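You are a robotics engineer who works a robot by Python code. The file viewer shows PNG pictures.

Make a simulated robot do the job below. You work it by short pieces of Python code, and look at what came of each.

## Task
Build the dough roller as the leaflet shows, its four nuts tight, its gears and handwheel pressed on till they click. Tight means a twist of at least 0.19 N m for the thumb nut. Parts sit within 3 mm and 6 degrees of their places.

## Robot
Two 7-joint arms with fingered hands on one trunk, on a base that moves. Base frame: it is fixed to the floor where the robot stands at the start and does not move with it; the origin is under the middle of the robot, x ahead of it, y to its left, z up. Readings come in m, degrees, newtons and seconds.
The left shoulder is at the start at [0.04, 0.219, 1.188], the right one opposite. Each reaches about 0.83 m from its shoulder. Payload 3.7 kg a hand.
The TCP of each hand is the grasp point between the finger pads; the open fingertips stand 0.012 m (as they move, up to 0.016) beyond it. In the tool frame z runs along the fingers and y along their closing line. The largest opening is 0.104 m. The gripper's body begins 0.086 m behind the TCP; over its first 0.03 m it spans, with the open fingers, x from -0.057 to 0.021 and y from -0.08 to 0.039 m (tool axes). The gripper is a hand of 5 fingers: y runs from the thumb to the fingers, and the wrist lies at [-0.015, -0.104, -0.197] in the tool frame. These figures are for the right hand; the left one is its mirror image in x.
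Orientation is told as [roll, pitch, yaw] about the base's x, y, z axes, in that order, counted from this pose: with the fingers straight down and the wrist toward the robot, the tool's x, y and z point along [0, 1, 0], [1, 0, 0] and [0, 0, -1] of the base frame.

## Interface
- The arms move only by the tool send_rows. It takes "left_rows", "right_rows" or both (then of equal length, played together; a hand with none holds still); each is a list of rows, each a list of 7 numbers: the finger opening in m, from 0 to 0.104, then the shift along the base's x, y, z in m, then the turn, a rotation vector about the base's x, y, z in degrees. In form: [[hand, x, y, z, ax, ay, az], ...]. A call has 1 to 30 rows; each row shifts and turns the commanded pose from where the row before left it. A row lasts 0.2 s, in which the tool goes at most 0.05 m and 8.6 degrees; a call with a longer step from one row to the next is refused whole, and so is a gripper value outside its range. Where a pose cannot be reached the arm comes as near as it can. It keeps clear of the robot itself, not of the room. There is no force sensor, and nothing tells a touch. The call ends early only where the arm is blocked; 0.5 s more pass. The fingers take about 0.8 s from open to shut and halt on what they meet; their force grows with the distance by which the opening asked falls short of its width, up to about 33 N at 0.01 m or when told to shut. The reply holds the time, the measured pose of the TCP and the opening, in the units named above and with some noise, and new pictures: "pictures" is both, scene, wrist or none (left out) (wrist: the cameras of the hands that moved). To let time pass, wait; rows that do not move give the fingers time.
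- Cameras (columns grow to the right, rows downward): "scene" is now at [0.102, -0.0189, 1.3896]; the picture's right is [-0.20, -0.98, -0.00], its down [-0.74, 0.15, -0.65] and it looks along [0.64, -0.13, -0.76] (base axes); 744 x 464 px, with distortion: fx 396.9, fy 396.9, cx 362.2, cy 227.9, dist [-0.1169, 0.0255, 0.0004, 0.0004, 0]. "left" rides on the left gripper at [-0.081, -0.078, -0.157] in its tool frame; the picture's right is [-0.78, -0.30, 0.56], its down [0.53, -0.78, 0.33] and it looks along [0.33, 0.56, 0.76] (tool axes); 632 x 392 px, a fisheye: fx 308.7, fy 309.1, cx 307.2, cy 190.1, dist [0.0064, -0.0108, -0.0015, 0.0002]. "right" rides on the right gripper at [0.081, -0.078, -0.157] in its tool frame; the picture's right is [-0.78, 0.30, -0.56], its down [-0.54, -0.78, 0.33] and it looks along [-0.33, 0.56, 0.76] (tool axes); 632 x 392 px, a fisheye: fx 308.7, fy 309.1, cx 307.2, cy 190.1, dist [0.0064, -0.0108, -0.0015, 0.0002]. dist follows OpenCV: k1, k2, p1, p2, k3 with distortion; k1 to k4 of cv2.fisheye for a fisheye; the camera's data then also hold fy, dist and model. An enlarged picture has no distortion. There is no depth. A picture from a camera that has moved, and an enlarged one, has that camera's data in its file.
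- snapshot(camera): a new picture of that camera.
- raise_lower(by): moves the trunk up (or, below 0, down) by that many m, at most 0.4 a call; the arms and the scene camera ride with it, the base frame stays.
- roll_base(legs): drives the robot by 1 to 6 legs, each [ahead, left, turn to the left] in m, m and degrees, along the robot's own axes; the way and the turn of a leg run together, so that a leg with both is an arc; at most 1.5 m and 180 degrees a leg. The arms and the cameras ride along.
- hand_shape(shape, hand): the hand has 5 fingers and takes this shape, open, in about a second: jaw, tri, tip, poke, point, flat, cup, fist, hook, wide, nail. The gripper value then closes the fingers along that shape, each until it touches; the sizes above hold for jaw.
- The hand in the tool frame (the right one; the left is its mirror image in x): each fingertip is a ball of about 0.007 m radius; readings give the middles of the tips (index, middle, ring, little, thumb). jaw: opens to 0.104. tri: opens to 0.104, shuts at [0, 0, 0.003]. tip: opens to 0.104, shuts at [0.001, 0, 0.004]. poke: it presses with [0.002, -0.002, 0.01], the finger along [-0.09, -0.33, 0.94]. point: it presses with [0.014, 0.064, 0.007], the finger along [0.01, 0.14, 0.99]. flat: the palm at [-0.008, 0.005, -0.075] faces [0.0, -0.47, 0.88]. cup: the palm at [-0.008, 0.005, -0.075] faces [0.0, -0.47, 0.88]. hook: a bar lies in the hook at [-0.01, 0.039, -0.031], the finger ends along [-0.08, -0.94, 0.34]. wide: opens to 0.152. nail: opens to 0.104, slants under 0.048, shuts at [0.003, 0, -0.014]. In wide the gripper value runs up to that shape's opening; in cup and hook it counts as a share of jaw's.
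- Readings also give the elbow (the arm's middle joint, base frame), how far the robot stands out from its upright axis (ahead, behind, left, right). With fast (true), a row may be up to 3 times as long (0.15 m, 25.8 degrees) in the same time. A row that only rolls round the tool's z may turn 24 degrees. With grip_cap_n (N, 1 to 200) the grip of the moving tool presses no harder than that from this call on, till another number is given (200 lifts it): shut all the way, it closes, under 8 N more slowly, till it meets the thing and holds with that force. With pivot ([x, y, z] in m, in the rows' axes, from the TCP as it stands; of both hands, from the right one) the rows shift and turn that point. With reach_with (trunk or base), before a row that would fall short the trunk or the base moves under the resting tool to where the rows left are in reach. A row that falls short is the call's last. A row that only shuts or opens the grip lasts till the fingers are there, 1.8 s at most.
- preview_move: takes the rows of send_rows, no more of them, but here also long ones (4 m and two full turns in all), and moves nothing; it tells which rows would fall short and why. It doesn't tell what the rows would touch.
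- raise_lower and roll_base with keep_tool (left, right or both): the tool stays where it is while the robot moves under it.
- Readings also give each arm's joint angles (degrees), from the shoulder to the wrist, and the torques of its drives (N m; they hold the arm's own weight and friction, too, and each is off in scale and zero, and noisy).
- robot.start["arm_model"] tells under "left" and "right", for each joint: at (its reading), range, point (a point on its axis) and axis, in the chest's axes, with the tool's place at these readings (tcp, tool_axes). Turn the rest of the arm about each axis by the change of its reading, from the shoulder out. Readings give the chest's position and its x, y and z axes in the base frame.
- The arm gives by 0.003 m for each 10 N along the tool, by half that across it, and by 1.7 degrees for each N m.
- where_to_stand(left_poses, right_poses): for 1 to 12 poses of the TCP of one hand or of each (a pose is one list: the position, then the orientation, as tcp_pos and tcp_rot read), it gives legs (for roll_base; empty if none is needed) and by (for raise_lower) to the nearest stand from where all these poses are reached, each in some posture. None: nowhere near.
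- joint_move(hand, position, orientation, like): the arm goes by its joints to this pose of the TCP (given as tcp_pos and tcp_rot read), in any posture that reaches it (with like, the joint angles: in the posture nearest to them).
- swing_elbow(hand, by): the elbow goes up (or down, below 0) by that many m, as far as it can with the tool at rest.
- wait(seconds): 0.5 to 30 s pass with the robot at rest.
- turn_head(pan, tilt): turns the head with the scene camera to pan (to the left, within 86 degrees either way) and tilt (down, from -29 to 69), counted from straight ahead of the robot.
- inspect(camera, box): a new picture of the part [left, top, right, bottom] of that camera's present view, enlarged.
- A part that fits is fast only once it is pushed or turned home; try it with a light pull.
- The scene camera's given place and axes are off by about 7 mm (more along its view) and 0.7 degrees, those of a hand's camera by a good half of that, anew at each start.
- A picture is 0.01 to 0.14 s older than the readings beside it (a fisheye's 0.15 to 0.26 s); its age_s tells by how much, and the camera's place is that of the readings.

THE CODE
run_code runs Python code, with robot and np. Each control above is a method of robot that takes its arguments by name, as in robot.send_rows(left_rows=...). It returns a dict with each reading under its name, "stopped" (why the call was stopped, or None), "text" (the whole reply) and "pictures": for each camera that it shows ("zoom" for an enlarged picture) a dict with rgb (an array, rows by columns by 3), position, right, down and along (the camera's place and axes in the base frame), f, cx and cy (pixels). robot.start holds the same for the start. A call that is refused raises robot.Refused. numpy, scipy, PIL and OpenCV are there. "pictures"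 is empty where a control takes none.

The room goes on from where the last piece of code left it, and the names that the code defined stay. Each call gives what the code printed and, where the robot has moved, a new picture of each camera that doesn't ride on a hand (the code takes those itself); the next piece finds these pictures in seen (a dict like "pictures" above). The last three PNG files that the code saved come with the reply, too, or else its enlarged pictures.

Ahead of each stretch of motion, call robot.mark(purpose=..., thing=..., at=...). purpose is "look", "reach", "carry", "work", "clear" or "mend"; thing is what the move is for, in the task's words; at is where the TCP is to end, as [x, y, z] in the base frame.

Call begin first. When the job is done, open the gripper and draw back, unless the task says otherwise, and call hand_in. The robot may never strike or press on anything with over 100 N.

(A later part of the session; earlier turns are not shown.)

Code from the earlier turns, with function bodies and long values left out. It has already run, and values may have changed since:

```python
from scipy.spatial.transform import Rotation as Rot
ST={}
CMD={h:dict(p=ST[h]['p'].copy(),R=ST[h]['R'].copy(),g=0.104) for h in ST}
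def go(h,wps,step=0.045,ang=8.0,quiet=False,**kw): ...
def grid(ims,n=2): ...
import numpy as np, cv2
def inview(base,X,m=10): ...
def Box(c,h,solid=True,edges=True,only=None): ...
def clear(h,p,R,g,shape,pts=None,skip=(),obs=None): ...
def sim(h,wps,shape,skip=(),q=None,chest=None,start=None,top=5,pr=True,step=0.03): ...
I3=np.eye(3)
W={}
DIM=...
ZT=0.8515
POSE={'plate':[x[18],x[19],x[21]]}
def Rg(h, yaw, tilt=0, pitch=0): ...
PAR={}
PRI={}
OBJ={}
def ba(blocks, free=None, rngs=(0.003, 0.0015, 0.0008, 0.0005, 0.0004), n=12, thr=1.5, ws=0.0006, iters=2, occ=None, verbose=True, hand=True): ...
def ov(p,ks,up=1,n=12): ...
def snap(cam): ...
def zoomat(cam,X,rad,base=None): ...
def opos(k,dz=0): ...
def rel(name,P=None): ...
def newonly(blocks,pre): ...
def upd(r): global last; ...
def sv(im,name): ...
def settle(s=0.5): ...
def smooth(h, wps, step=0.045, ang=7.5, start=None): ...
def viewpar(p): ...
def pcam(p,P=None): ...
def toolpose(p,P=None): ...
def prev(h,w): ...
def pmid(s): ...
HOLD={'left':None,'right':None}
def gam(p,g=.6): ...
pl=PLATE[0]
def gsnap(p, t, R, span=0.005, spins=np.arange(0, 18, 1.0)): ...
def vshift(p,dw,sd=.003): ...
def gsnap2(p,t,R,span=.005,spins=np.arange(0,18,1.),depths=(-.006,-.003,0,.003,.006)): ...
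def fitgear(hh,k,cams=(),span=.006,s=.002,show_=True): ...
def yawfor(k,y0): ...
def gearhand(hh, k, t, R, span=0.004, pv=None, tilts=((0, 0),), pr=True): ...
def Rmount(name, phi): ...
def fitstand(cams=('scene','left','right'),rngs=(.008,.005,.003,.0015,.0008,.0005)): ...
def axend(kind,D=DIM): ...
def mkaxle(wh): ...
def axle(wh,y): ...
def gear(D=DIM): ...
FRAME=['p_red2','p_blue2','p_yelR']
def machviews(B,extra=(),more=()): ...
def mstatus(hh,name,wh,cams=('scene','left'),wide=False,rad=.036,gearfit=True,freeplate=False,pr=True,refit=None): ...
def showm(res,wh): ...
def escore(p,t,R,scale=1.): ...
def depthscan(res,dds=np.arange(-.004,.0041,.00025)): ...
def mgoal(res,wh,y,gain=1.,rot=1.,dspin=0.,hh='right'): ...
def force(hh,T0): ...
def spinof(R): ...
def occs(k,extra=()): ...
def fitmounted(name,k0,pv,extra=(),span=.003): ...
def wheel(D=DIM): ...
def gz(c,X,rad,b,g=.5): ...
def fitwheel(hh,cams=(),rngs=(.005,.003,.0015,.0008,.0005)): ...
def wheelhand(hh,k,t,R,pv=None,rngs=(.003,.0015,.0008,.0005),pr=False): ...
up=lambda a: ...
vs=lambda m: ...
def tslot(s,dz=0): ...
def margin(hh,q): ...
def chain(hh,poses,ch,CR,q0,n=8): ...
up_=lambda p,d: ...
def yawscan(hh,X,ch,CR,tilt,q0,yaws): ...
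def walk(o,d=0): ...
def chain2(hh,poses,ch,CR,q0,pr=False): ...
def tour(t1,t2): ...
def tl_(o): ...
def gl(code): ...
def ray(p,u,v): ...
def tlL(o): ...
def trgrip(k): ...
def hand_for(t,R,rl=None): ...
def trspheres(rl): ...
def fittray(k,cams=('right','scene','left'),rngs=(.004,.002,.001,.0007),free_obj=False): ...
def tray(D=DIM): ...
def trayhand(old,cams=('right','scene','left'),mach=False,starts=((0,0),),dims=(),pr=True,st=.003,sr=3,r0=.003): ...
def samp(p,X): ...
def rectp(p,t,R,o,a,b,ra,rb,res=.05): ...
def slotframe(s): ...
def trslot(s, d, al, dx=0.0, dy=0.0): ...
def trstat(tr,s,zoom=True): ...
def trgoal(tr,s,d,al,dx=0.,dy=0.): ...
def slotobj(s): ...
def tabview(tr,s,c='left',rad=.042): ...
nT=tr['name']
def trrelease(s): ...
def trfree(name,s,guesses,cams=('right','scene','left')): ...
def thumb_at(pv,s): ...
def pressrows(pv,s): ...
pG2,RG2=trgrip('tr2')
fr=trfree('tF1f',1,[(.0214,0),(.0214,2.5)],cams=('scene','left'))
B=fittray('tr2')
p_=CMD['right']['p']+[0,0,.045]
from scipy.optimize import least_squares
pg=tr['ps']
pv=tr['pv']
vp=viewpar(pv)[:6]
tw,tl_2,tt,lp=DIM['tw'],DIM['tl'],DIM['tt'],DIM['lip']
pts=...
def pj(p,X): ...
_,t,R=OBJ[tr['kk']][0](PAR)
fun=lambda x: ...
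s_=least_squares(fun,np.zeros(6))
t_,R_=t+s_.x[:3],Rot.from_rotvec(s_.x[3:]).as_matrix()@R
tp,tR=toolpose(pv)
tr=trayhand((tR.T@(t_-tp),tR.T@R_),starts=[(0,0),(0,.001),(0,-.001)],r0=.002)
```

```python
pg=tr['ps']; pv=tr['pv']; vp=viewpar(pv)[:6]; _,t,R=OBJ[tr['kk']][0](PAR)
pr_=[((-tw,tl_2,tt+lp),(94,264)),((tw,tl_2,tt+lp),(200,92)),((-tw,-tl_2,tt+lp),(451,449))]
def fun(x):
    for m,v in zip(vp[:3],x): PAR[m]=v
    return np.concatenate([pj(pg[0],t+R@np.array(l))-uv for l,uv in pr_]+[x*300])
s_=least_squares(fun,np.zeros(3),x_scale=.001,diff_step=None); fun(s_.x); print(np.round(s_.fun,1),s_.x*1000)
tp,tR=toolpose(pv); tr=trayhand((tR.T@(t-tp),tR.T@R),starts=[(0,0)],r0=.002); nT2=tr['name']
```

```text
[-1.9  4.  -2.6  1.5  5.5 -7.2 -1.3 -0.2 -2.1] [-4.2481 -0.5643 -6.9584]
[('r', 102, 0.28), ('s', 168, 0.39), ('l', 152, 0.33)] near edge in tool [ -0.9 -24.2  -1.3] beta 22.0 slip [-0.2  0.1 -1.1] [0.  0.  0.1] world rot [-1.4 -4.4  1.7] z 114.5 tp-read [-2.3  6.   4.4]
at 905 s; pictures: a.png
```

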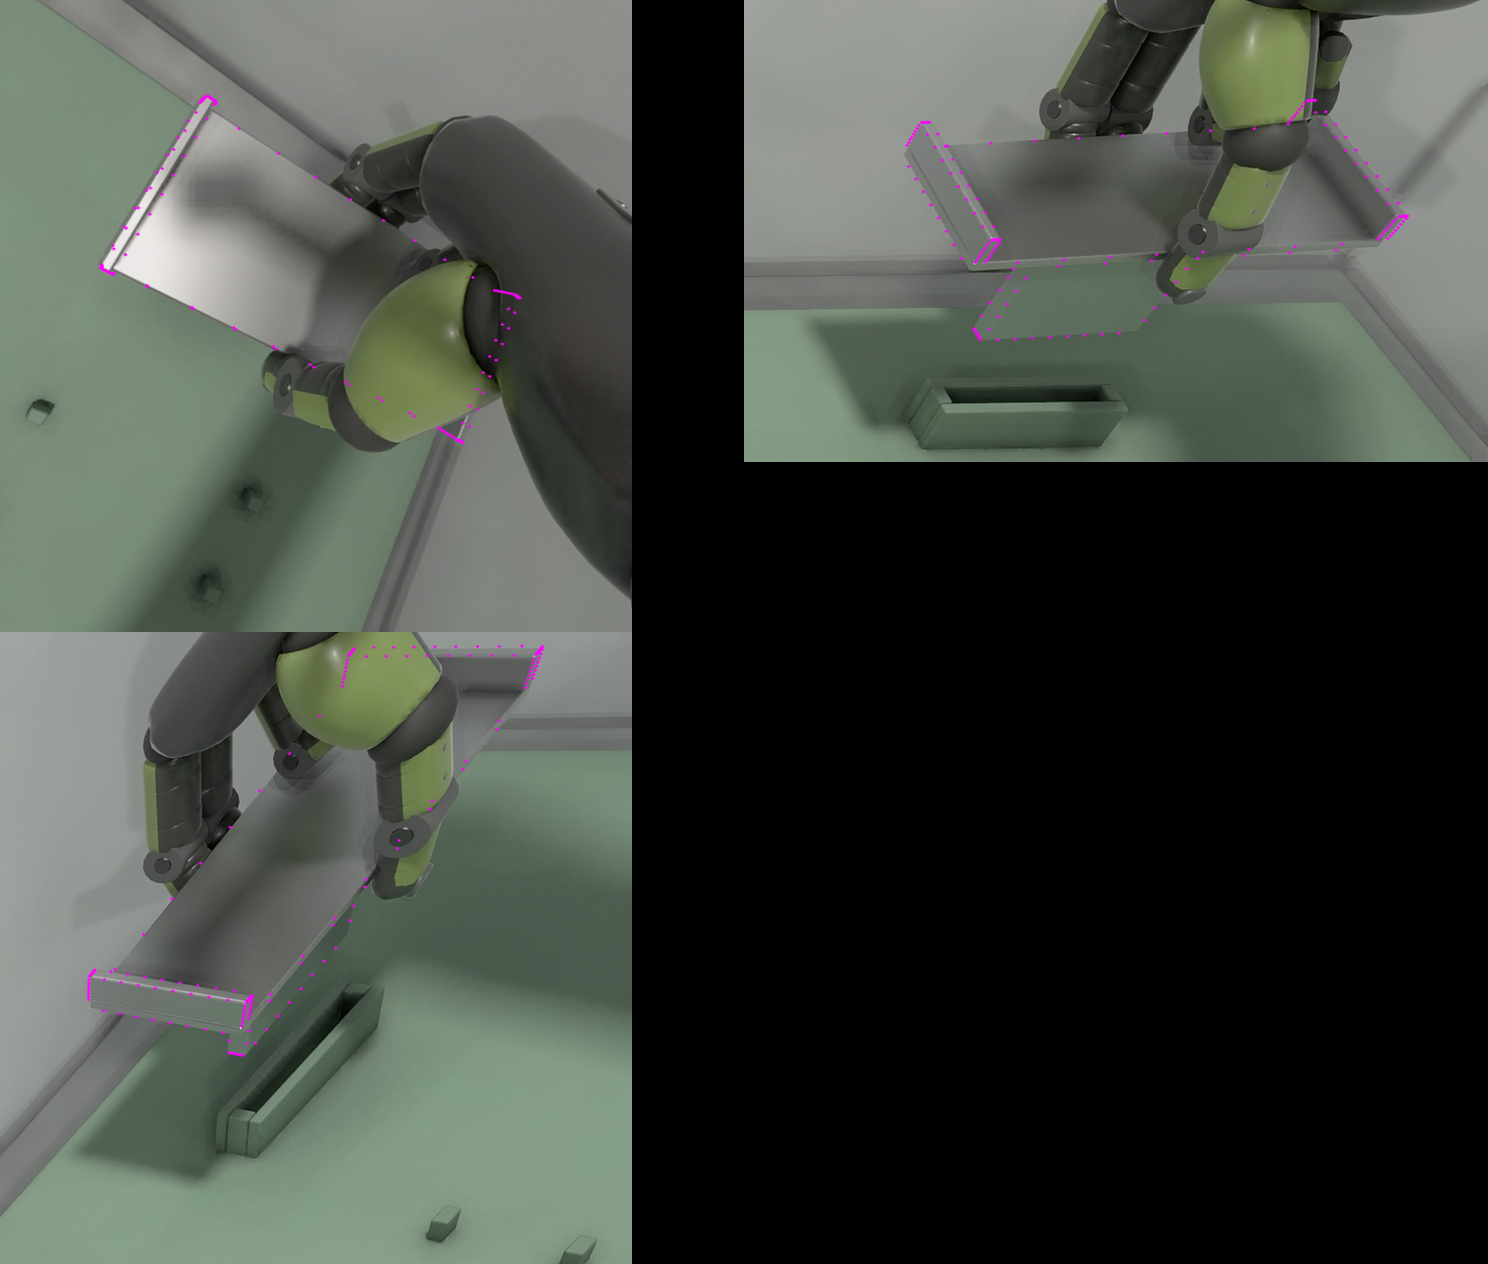

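```python
B=tr['B']; nb=[]
for c in('scene','left'):
    for X_,rad,ks_ in((pmid('L')-[0,0,.03],.062,FRAME+['studs']),(pmid('R')-[0,0,.03],.062,FRAME+['studs']),(opos(pl,.02),.15,[pl])):
        p=zoomat(c,X_,rad,B[c])
        for k in ks_: q=dict(p); q['occ']=occs(k,[W['trF']]); nb.append((q,k))
ba(nb,free=lambda m:m.startswith('v(') and newonly(nb,[])(m),rngs=(.003,.0015,.0008),verbose=False,n=6)
kk=tr['kk']; nm=tr['name']; nb2=nb+[(p,kk) for p in tr['ps']]
ba(nb2,free=lambda m:m.startswith(nm+'.') or(m.startswith('v(') and newonly(nb2,[])(m)),rngs=(.003,.002,.0012,.0008,.0005),verbose=False,n=10,thr=1.)
print([(s[1][0],s[2],s[3]) for s in ba.stats if s[0].startswith('tray')]); t2,R2=rel(nm); _,t,R=OBJ[kk][0](PAR)
print(((t2+R2@np.array([-DIM['tw'],0,.0015]))*1000).round(1),np.degrees(Rot.from_matrix(R).as_rotvec()).round(1),((toolpose(tr['pv'])[0]-ST['right']['p'])*1000).round(1), np.degrees(Rot.from_matrix(R2@rel(nT)[1].T).as_rotvec()).round(1))
sv(grid([ov(p,[kk],n=8) for p in tr['ps']],2),'a.png')
HOLD['right']=trspheres(rel(nm)); W.pop('tray2',None); POSE.pop('tray2',None); W['hold2']=([Box([0,0,.011],[.01,.037,.011])],np.array([.801,-.4327,ZT]),I3)
pH,RH=hand_for(*trslot(-1,-.011,10.5,.008),rel(nm)); print(pH.round(4),last['right_joint angles'],last['chest position'])
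def yawpath(keys):
    # keys: (position, yaw, pitch); dense orientation keys so that the turn goes the long way as meant
    return [(np.array(p),Rg('right',y,0,pi),None) for p,y,pi in keys]
o,S=slotframe(-1)
wc=smooth('right',yawpath([((.745,-.425,.985),15,-20),((.64,-.40,1.0),60,-24),((.53,-.31,.995),115,-28),((.497,-.20,.972),158,-32)])+[(pH+S@np.array([.014,0,.004]),RH,None)],ang=8.)
q,end,oo,e=sim('right',[(p,R,.046,s) for p,R,g,s in wc]+[(pH,RH,.046)],'tri',start=dict(CMD['right'],g=.046),top=9,step=.015); print(len(wc),prev('right',wc+[(pH,RH,None)]))
```

```text
[('r', 93, 0.2), ('s', 170, 0.17), ('l', 157, 0.19)]
[ -0.8 -23.8  -0.5] [-1.8 -4.5  1.4] [1.9 1.  1.1] [ 1.2 -3.9  0. ]
[ 0.5514 -0.148   0.956 ] [72.8, 60.9, -56.8, 47.8, 73.9, -78.1, -6.9] [0.1917, 0.0543, 1.1883]
right n 48 ikerr 0.001 q [  64.   64.  -62.  135.   89. -102.  -89.] elbow [ 0.46 -0.4   1.13] [(0, 'plate', 'held', 30), (3, 'gW', 'held', 31), (4, 'nut@NR', 'held', 30), (14, 'red1', 'held', 47), (14, 'red2', 'held', 47), (14, 'rollS', 'thumbtip', 47), (14, 'yelL', 'held', 47), (14, 'yelR', 'held', 47), (19, 'gS', 'held', 27)]
22 every row is in reach
at 905 s; pictures: scene, a.png
```

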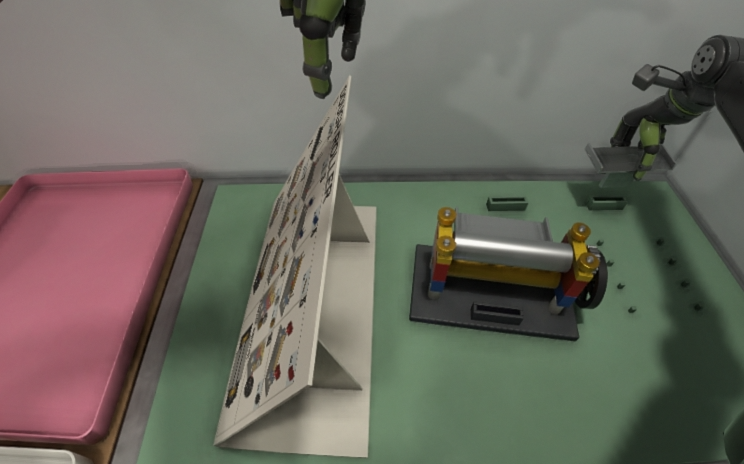

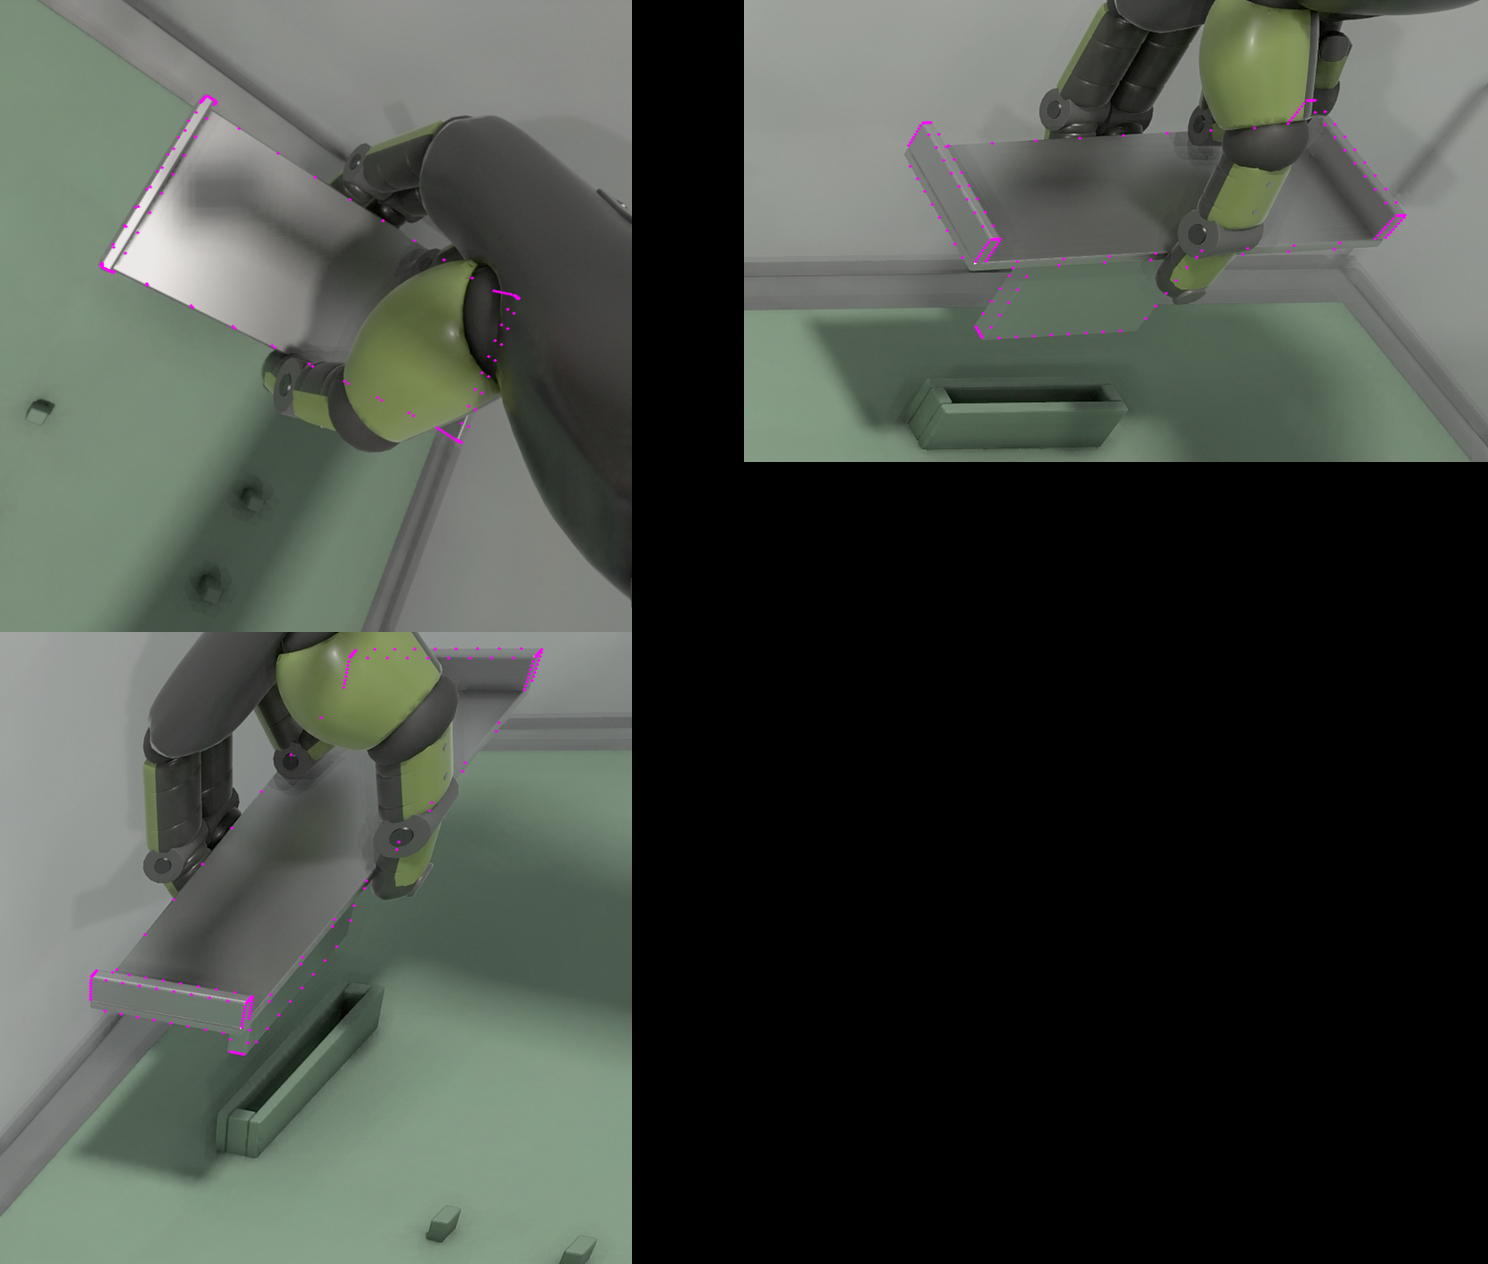

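```python
nT2=nm
for keys in ([((.745,-.425,.99),15,-20),((.64,-.405,1.02),60,-24),((.525,-.325,1.03),118,-28),((.50,-.20,1.0),163,-32)],
             [((.745,-.425,.99),15,-20),((.63,-.41,1.015),65,-24),((.515,-.325,1.02),128,-28),((.505,-.20,.99),166,-32)],
             [((.745,-.425,.995),18,-20),((.64,-.40,1.035),70,-24),((.535,-.31,1.045),132,-28),((.515,-.19,1.01),167,-32)]):
    wc=smooth('right',yawpath(keys)+[(pH+S@np.array([.012,0,.008]),RH,None)],ang=8.)
    q,end,oo,e=sim('right',[(p,R,.046,s) for p,R,g,s in wc]+[(pH,RH,.046)],'tri',start=dict(CMD['right'],g=.046),top=1,step=.015)
    print([x for x in oo if x[3]<len(wc)*2-4][:6]); print(len(wc),prev('right',wc+[(pH,RH,None)]))
```

```text
right n 51 ikerr 0.000 q [  64.   64.  -63.  135.   89. -102.  -89.] elbow [ 0.46 -0.4   1.13] [(11, 'plate', 'held', 50)]
[(31, 'gW', 'held', 34), (31, 'hold2', 'held', 0), (39, 'gS', 'held', 34), (47, 'backwall', 'palm', 0), (52, 'nut@FR', 'held', 29), (58, 'gG', 'held', 35)]
23 every row is in reach
right n 51 ikerr 0.000 q [  64.   64.  -63.  135.   89. -102.  -89.] elbow [ 0.46 -0.4   1.13] [(11, 'plate', 'held', 50)]
[(30, 'gW', 'held', 35), (31, 'hold2', 'held', 0), (43, 'gS', 'held', 35), (48, 'backwall', 'palm', 0), (54, 'nut@FR', 'held', 35), (57, 'gG', 'held', 35)]
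23 every row is in reach
right n 52 ikerr 0.000 q [  64.   64.  -63.  135.   89. -102.  -89.] elbow [ 0.46 -0.4   1.13] [(11, 'plate', 'held', 51)]
[(16, 'nut@NR', 'held', 37), (31, 'hold2', 'held', 0), (32, 'gS', 'held', 35), (35, 'gW', 'held', 33), (46, 'backwall', 'palm', 0), (58, 'nut@FR', 'held', 29)]
23 every row is in reach
at 905 s; pictures: scene
```

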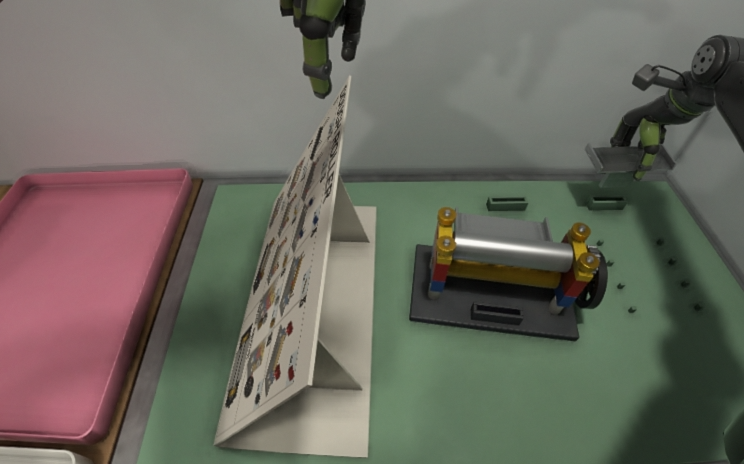

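```python
keys=[((.745,-.425,.99),15,-20),((.64,-.405,1.02),60,-24),((.525,-.325,1.03),118,-28),((.50,-.20,1.0),163,-32)]
pH=pH-np.array([.001,.001,0])
wc=smooth('right',yawpath(keys)+[(pH+S@np.array([.012,0,.008]),RH,None)],ang=8.)
cl=[clear('right',p,R,.046,'tri',None,())[0] for p,R,g,s in wc]; print([(c[0],c[1]) for c in cl])
assert min(c[0] for c in cl)>=15
robot.mark(purpose='carry',thing='tray',at=[float(v) for v in pH])
go('right',wc+[(pH,RH,None,.008)],ang=8.5); settle(); print(last['right_joint angles'],last['right_fingertips'])
tr=trayhand(rel(nT2),mach=True,starts=[(0,0),(-2,0),(2,0),(0,.002),(0,-.002)]); nT2=tr['name']; b,rv=trstat(tr,-1)
print([(s[0][:6],s[1][0],s[2],s[3]) for s in ba.stats if s[2]>20])
```

```text
[(46, 'hold2'), (67, 'hold2'), (75, 'chocks'), (81, 'chocks'), (81, 'nut@FR'), (74, 'nut@FR'), (73, 'gS'), (75, 'gS'), (73, 'gW'), (64, 'nut@FR'), (56, 'gS'), (53, 'gS'), (48, 'nut@NR'), (49, 'gW'), (39, 'gW'), (32, 'gW'), (33, 'gW'), (27, 'red2'), (35, 'red2'), (39, 'nut@NR'), (42, 'nut@NR'), (44, 'nut@NR'), (22, 'plate')]
left [0.6277 0.0652 1.2304] [  0.3   0.1 -18.6] gap 0.0499 err [-0.3  0.7  0.5]
right [ 0.5495 -0.1487  0.9557] [  1.4  32.6 168.2] gap 0.0332 err [-0.9  0.3 -0.3]
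[62.1, 63.5, -61.2, 135.5, 88.2, -102.1, -88.8] [[0.0087, 0.0258, 0.0029], [-0.0092, 0.0153, 0.0047], [-0.0253, -0.0043, -0.0664], [-0.0369, -0.0048, -0.0699], [0.0005, -0.0268, 0.0031]]
[('r', 115, 0.17), ('s', 121, 0.4), ('l', 68, 0.36)] near edge in tool [  0.5 -24.6  -2.6] beta 22.4 slip [ 0.9 -0.9 -2.2] [-0.3 -0.3  0.9] world rot [-15.3  -0.  168.4] z 111.7 tp-read [-0.2 -0.1  3.6]
tab bottom (out,along,up) [11.87  1.11 16.48] roll,lean,yaw [-0.93 10.31 -0.62] inner edge [ 52.2   2.4 118.5] err [ 2.2 -0.2 -0.4] gap 0.0332
[('studs', 'r', 28, 0.4), ('p_red2', 'r', 37, 1.67), ('p_blue', 'r', 58, 1.41), ('p_yelR', 'r', 21, 0.65), ('studs', 'r', 55, 0.96), ('plate3', 'r', 114, 0.76), ('studs', 's', 68, 0.06), ('p_yelR', 's', 47, 0.1), ('studs', 's', 34, 0.1), ('plate3', 's', 154, 0.33), ('studs', 'l', 66, 0.05), ('studs', 'l', 34, 0.06), ('plate3', 'l', 138, 0.29), ('tray_h', 'r', 115, 0.17), ('tray_h', 's', 121, 0.4), ('tray_h', 'l', 68, 0.36)]
at 910 s; pictures: scene, a.png, b.png
```

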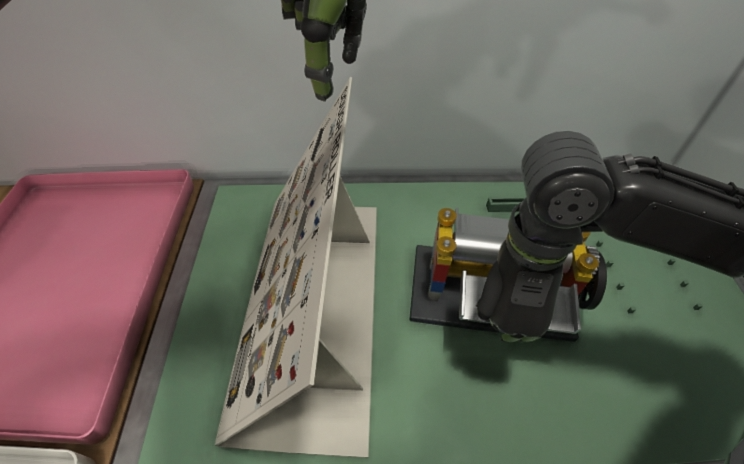

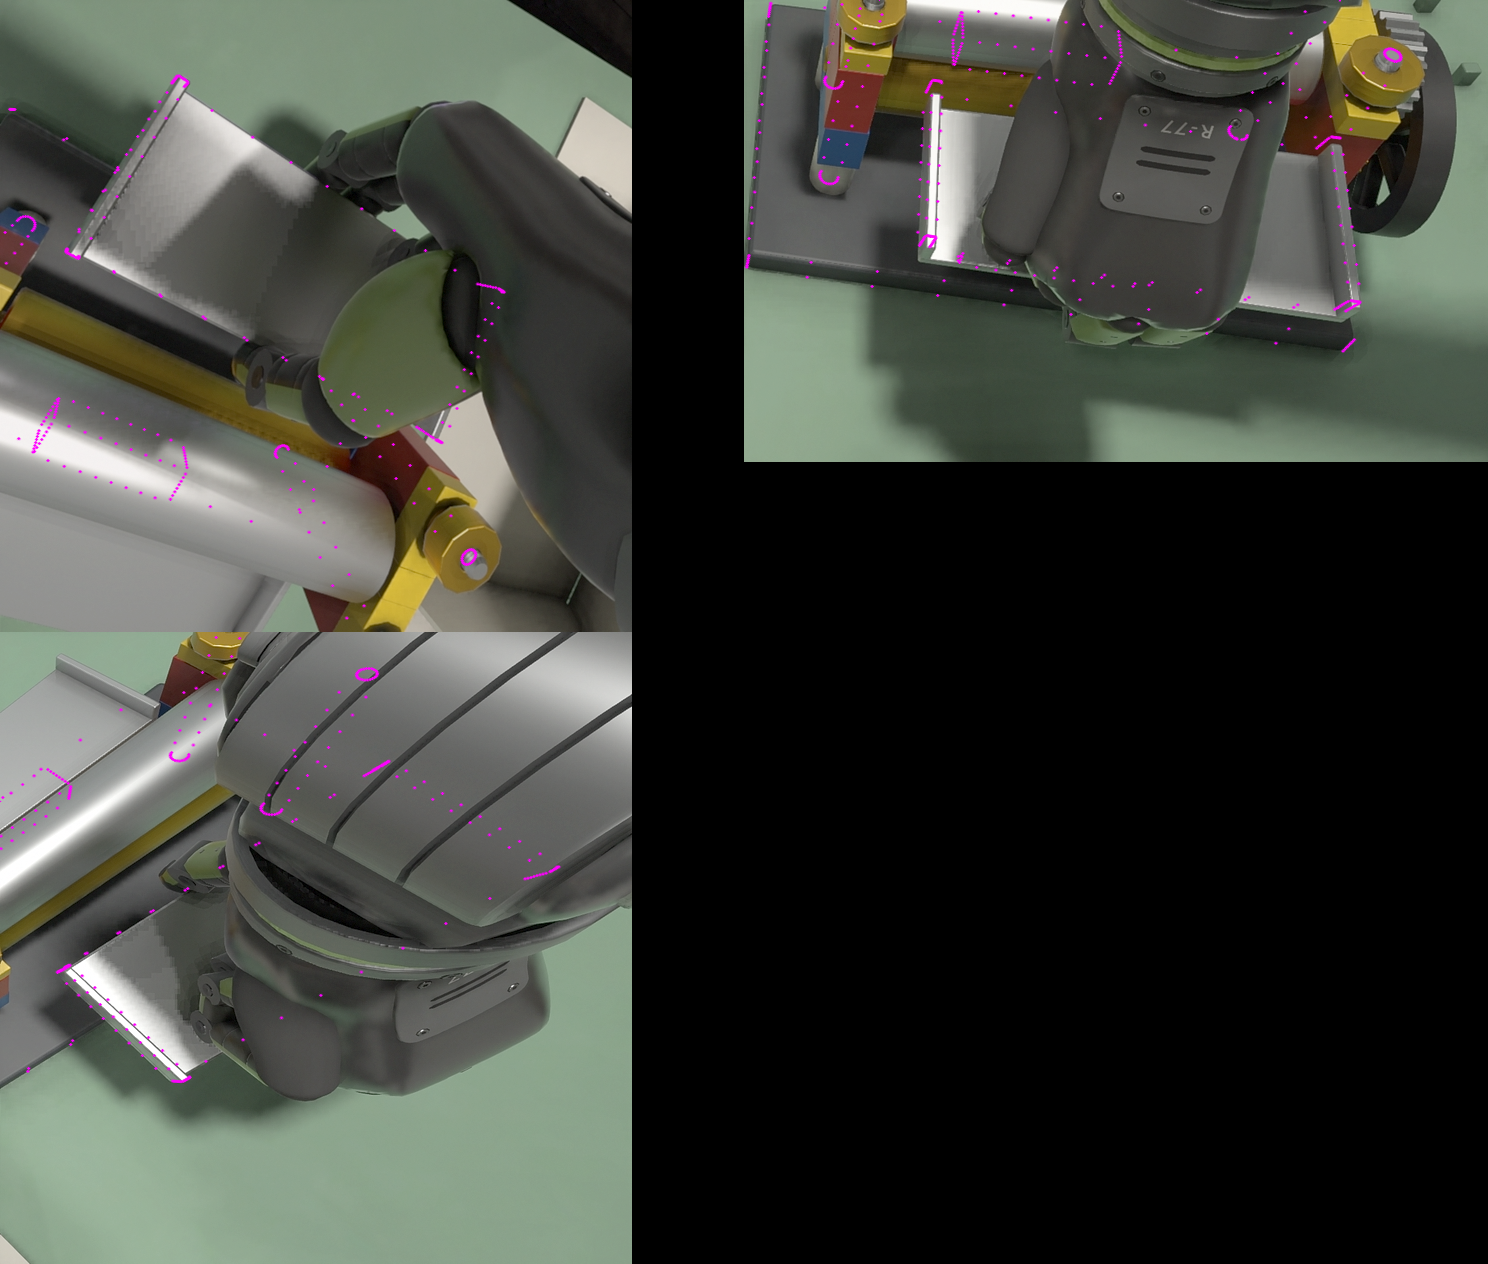

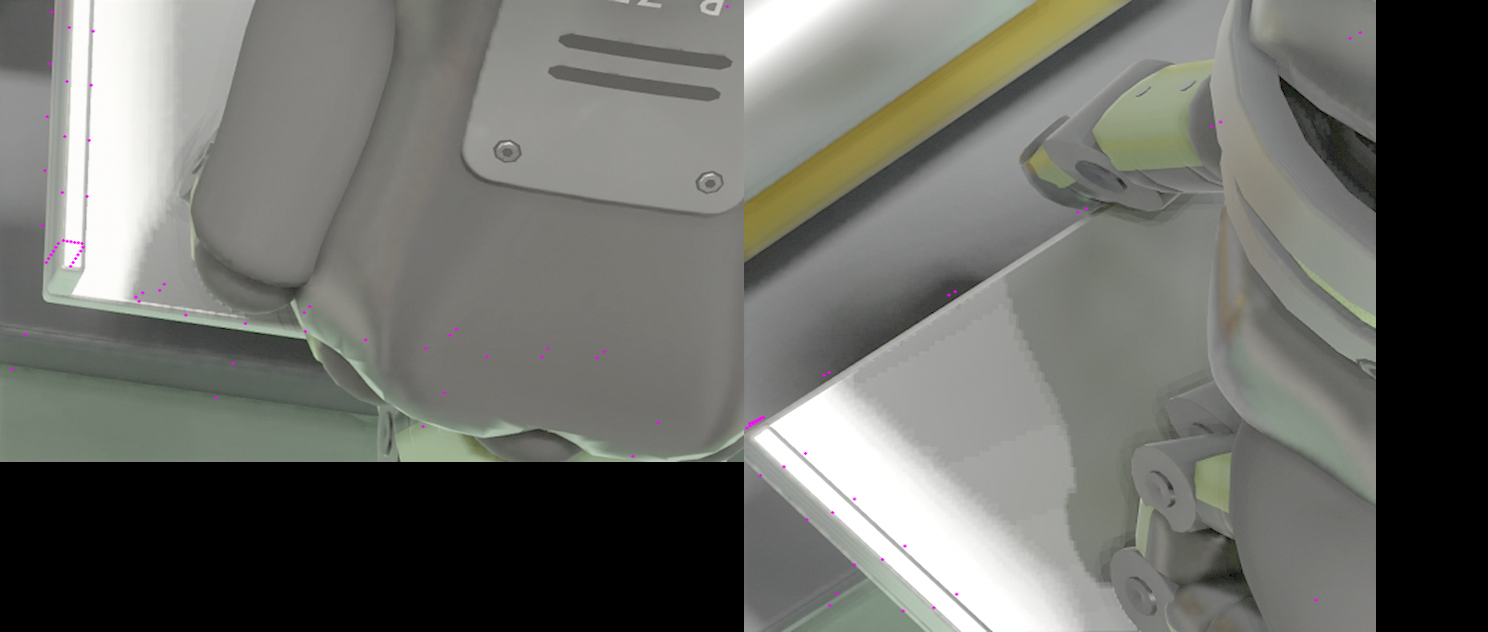

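```python
print(FRAME,[k for k in OBJ if k.startswith('p_')])
pv=tr['pv']; vp=viewpar(pv)[:6]; nbr=[b for b in tr['nb'] if b[0]['cam']=='right']
best=[]
for dx in(-.004,0,.004):
  for dy in(-.004,0,.004):
    for dz in(-.004,0,.004):
        for m,v in zip(vp,[dx,dy,dz,0,0,0]): PAR[m]=v
        ba([b for b in nbr if b[1]!=pl],free=lambda m:m in vp[:3],rngs=(.003,.0015,.0008),verbose=False,n=6); n=sum(s[2] for s in ba.stats); best.append((round(sum(s[2]*s[3] for s in ba.stats)/max(n,1),2),n,[PAR[m] for m in vp]))
best.sort(key=lambda x:x[0]); print([(b[0],b[1],np.round(np.array(b[2][:3])*1000,1).tolist()) for b in best[:5]])
for m,v in zip(vp,best[0][2]): PAR[m]=v
ba(nbr,free=lambda m:m in vp,rngs=(.0015,.0008,.0005),verbose=False,n=8); print([(s[0][:6],s[2],s[3]) for s in ba.stats if s[2]>10],((toolpose(pv)[0]-ST['right']['p'])*1000).round(1))
seen_=[]; ims=[]
for q,k in nbr:
    if id(q['rgb']) not in seen_: seen_.append(id(q['rgb'])); ims.append(ov(gam(q,.7),FRAME+['studs',pl],n=6))
sv(grid(ims,2),'a.png')
```

```text
['p_red2', 'p_blue2', 'p_yelR'] ['p_blue1', 'p_blue2', 'p_red1', 'p_rollG', 'p_red2', 'p_rollS', 'p_yelR', 'p_yelL']
[(0.24, 160, [-2.1, -2.5, 1.6]), (0.24, 160, [-2.1, -2.5, 1.6]), (0.24, 160, [-2.1, -2.5, 1.6]), (0.24, 160, [-2.1, -2.5, 1.6]), (0.24, 160, [-2.1, -2.5, 1.6])]
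[('studs', 21, 0.05), ('p_red2', 45, 0.4), ('p_blue', 50, 0.29), ('p_yelR', 46, 0.09), ('studs', 54, 0.19), ('plate3', 87, 0.6)] [-1.2 -1.5 -1.2]
at 910 s; pictures: a.png
```

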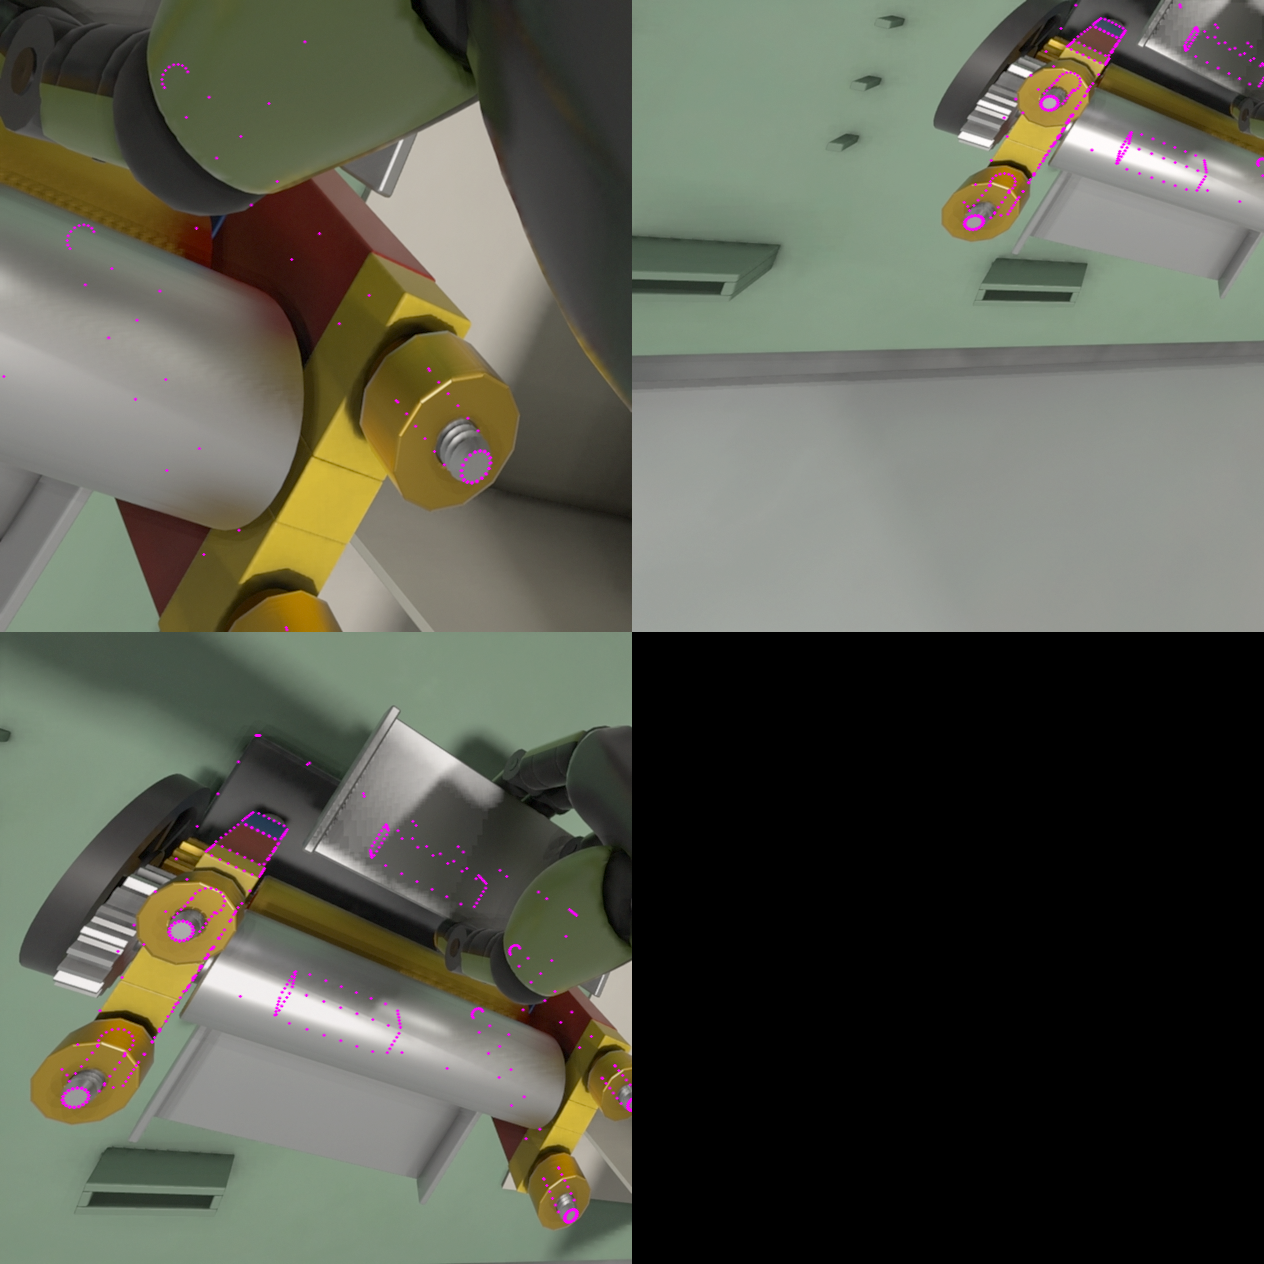

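```python
def seed(prev_):
    for c,b in prev_['B'].items():
        old=[PAR[m] for m in viewpar(b)[:6]]; new=viewpar(snap(c))[:6]
        for m,v in zip(new,old): PAR[m]=v
rl=rel(nm)
tr=trayhand(rl,mach=True,starts=[(0,0),(-1.5,0),(1.5,0),(0,.0015),(0,-.0015)],r0=.002); nT2=tr['name']; b,rv=trstat(tr,-1,False)
print([(s[0][:6],s[1][0],s[2],s[3]) for s in ba.stats if s[2]>20])
```

```text
[('r', 83, 0.32), ('s', 155, 0.14), ('l', 92, 0.52)] near edge in tool [  0.5 -24.4  -2.1] beta 23.0 slip [ 1.  -0.7 -2.1] [-0.8  1.5  0. ] world rot [-14.1   2.7 168.4] z 106.6 tp-read [-1.2 -1.6 -1.2]
tab bottom (out,along,up) [13.34  4.87 11.24] roll,lean,yaw [ 0.98  9.63 -0.72] inner edge [ 52.9   4.  113.1] err [ 2.2 -0.2 -0.4] gap 0.0332
[('studs', 'r', 30, 0.06), ('p_red2', 'r', 57, 0.4), ('p_blue', 'r', 62, 0.28), ('p_yelR', 'r', 56, 0.11), ('studs', 'r', 68, 0.19), ('plate3', 'r', 109, 0.6), ('studs', 's', 68, 0.09), ('p_yelR', 's', 47, 0.08), ('studs', 's', 34, 0.12), ('plate3', 's', 151, 0.33), ('studs', 'l', 66, 0.03), ('studs', 'l', 34, 0.05), ('plate3', 'l', 138, 0.3), ('tray_h', 'r', 83, 0.32), ('tray_h', 's', 155, 0.14), ('tray_h', 'l', 92, 0.52)]
at 910 s; pictures: a.png
```

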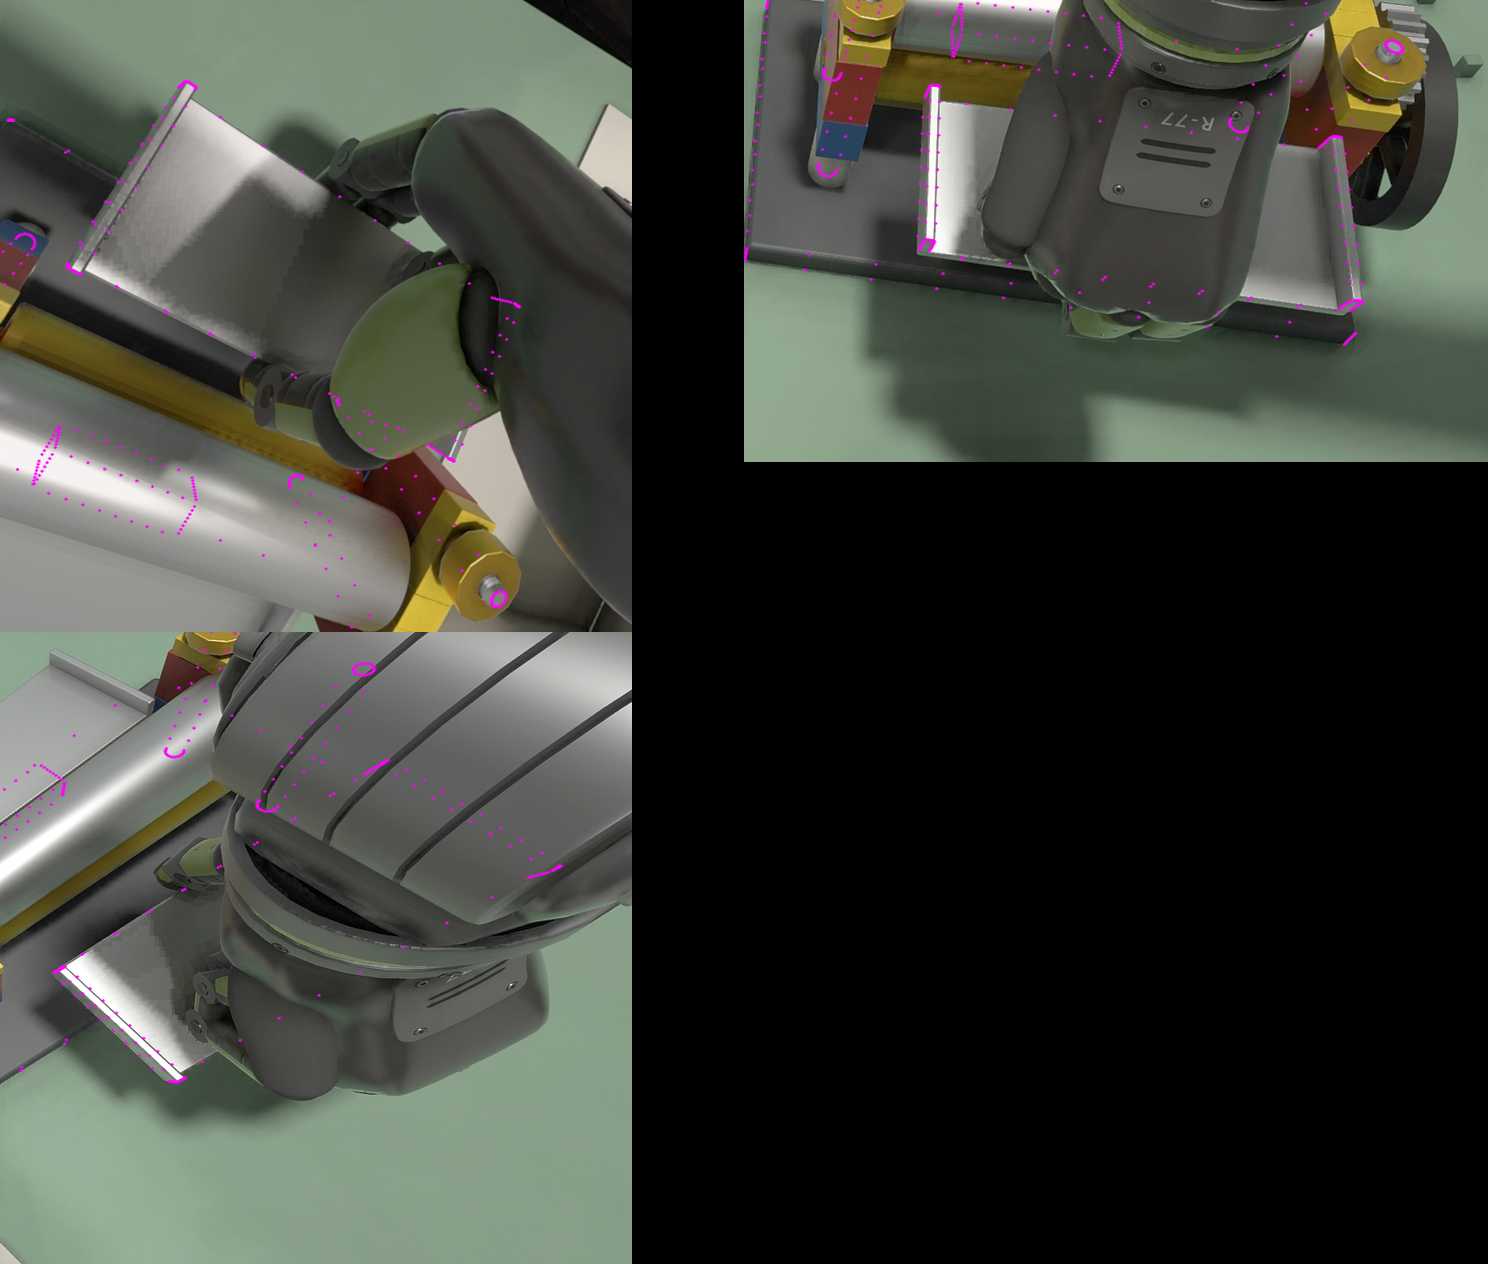

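```python
def refine(tr,rngs=(.0012,.0008,.0005,.0004),show=True):
    kk=tr['kk']; nm=tr['name']; _,t,R=OBJ[kk][0](PAR); pg=[]
    for c,locs in(('right',([0,.06,.008],[-.02,-.065,.008])),('scene',([0,.06,.008],[0,-.06,.008])),('left',([0,-.06,.008],))):
        for l in locs:
            X=t+R@np.array(l)
            if inview(tr['B'][c],X,3): p=gz(c,X,.042,tr['B'][c],g=.8); p['occ']=occs(''); pg.append(p)
    nb2=tr['nb']+[(p,kk) for p in pg+tr['ps'][:2]]
    for i in range(3): PRI[f'{nm}.t{i}']=(PAR[f'{nm}.t{i}'],.003); PRI[f'{nm}.r{i}']=(PAR[f'{nm}.r{i}'],.05)
    ba(nb2,free=lambda m:m.startswith(nm+'.') or(m.startswith('v(') and newonly(nb2,[])(m)),rngs=rngs,verbose=False,n=14,thr=1.)
    print([(s[1][0],s[2],s[3]) for s in ba.stats if s[0].startswith('tray')]); t2,R2=rel(nm); print('near edge',((t2+R2@np.array([-DIM['tw'],0,.0015]))*1000).round(2),np.degrees(Rot.from_matrix(R2@Rg('right',0).T).as_euler('xyz')).round(2))
    if show: sv(grid([ov(p,[kk],n=12) for p in pg],2),'a.png')
    return trstat(tr,-1,False)
b,rv=refine(tr)
```

```text
[('r', 115, 0.11), ('r', 0, 0), ('s', 101, 0.12), ('s', 107, 0.12), ('l', 124, 0.3), ('r', 122, 0.3), ('s', 216, 0.13)]
near edge [  0.43 -24.31  -2.1 ] [-22.98  -0.66  -1.06]
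tab bottom (out,along,up) [13.39  5.   11.18] roll,lean,yaw [ 1.12  9.61 -0.79] inner edge [ 52.9   4.  113. ] err [ 2.2 -0.2 -0.4] gap 0.0332
at 910 s; pictures: a.png
```

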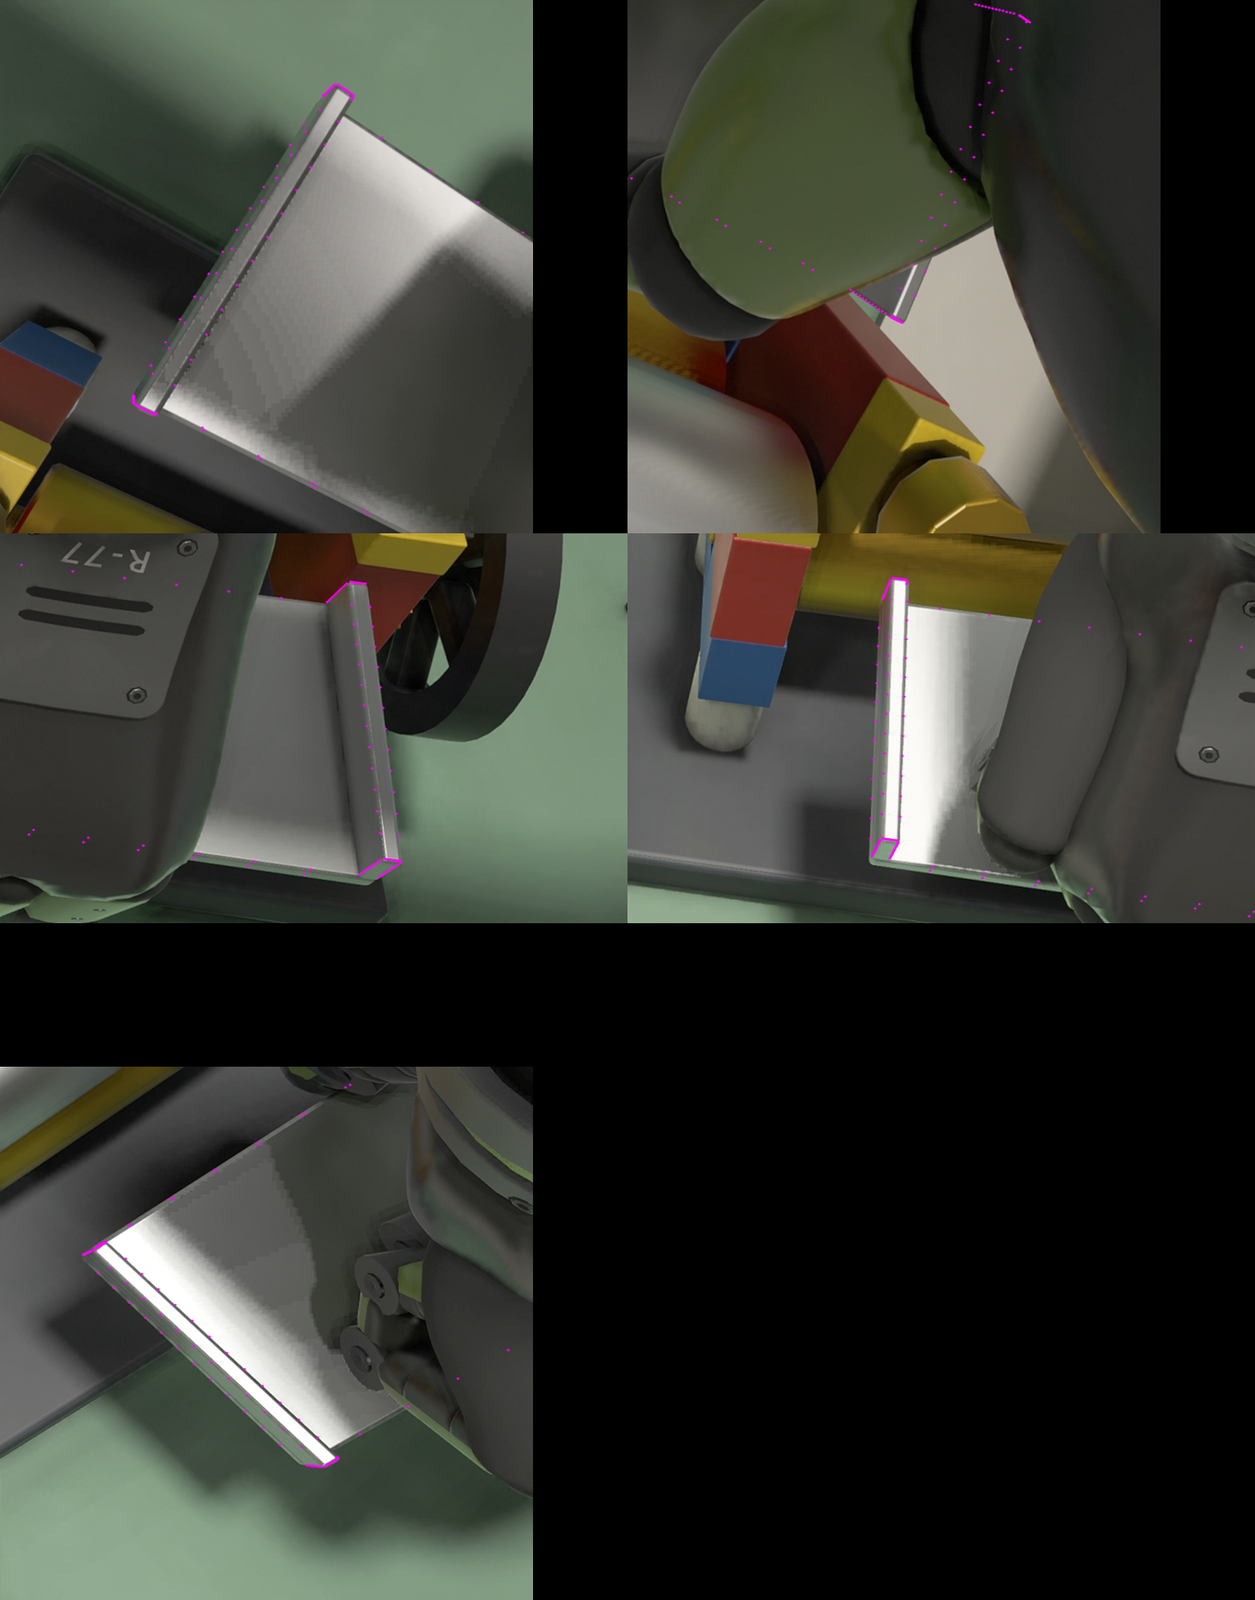

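```python
p_,R_=trgoal(tr,-1,-.003,10.4,-.0002)
robot.mark(purpose='carry',thing='tray',at=[float(v) for v in p_])
go('right',[(p_,R_,None,.005)],quiet=True); settle(); seed(tr)
tr=trayhand(rel(nT2),mach=True,r0=.0015); nT2=tr['name']; b,rv=refine(tr)
print([(s[0][:6],s[1][0],s[2],s[3]) for s in ba.stats if s[2]>20 and not s[0].startswith('tray')])
```

```text
[('r', 95, 0.29), ('s', 152, 0.14), ('l', 91, 0.33)] near edge in tool [  0.3 -24.5  -2.1] beta 23.0 slip [-0.1 -0.2  0. ] [-0.  -0.2 -0. ] world rot [-15.5   1.7 169.2] z 98.1 tp-read [-1.2 -1.8 -1.3]
[('r', 115, 0.13), ('r', 0, 0), ('s', 100, 0.12), ('s', 109, 0.08), ('l', 110, 0.15), ('r', 132, 0.24), ('s', 212, 0.12)]
near edge [  0.38 -24.47  -1.68] [-23.    -0.78  -1.11]
tab bottom (out,along,up) [-0.33  0.54  2.63] roll,lean,yaw [ 0.3  10.43  0.17] inner edge [ 40.1   0.2 104.7] err [ 2.4 -0.1 -0.5] gap 0.0332
[('studs', 'r', 42, 0.06), ('p_red2', 'r', 78, 0.21), ('p_blue', 'r', 87, 0.38), ('p_yelR', 'r', 78, 0.22), ('studs', 'r', 94, 0.24), ('plate3', 'r', 155, 0.66), ('studs', 's', 92, 0.07), ('p_red2', 's', 45, 0.31), ('p_yelR', 's', 74, 0.1), ('studs', 's', 48, 0.03), ('plate3', 's', 234, 0.32), ('studs', 'l', 89, 0.06), ('plate3', 'l', 148, 0.28)]
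at 912 s; pictures: scene, a.png
```

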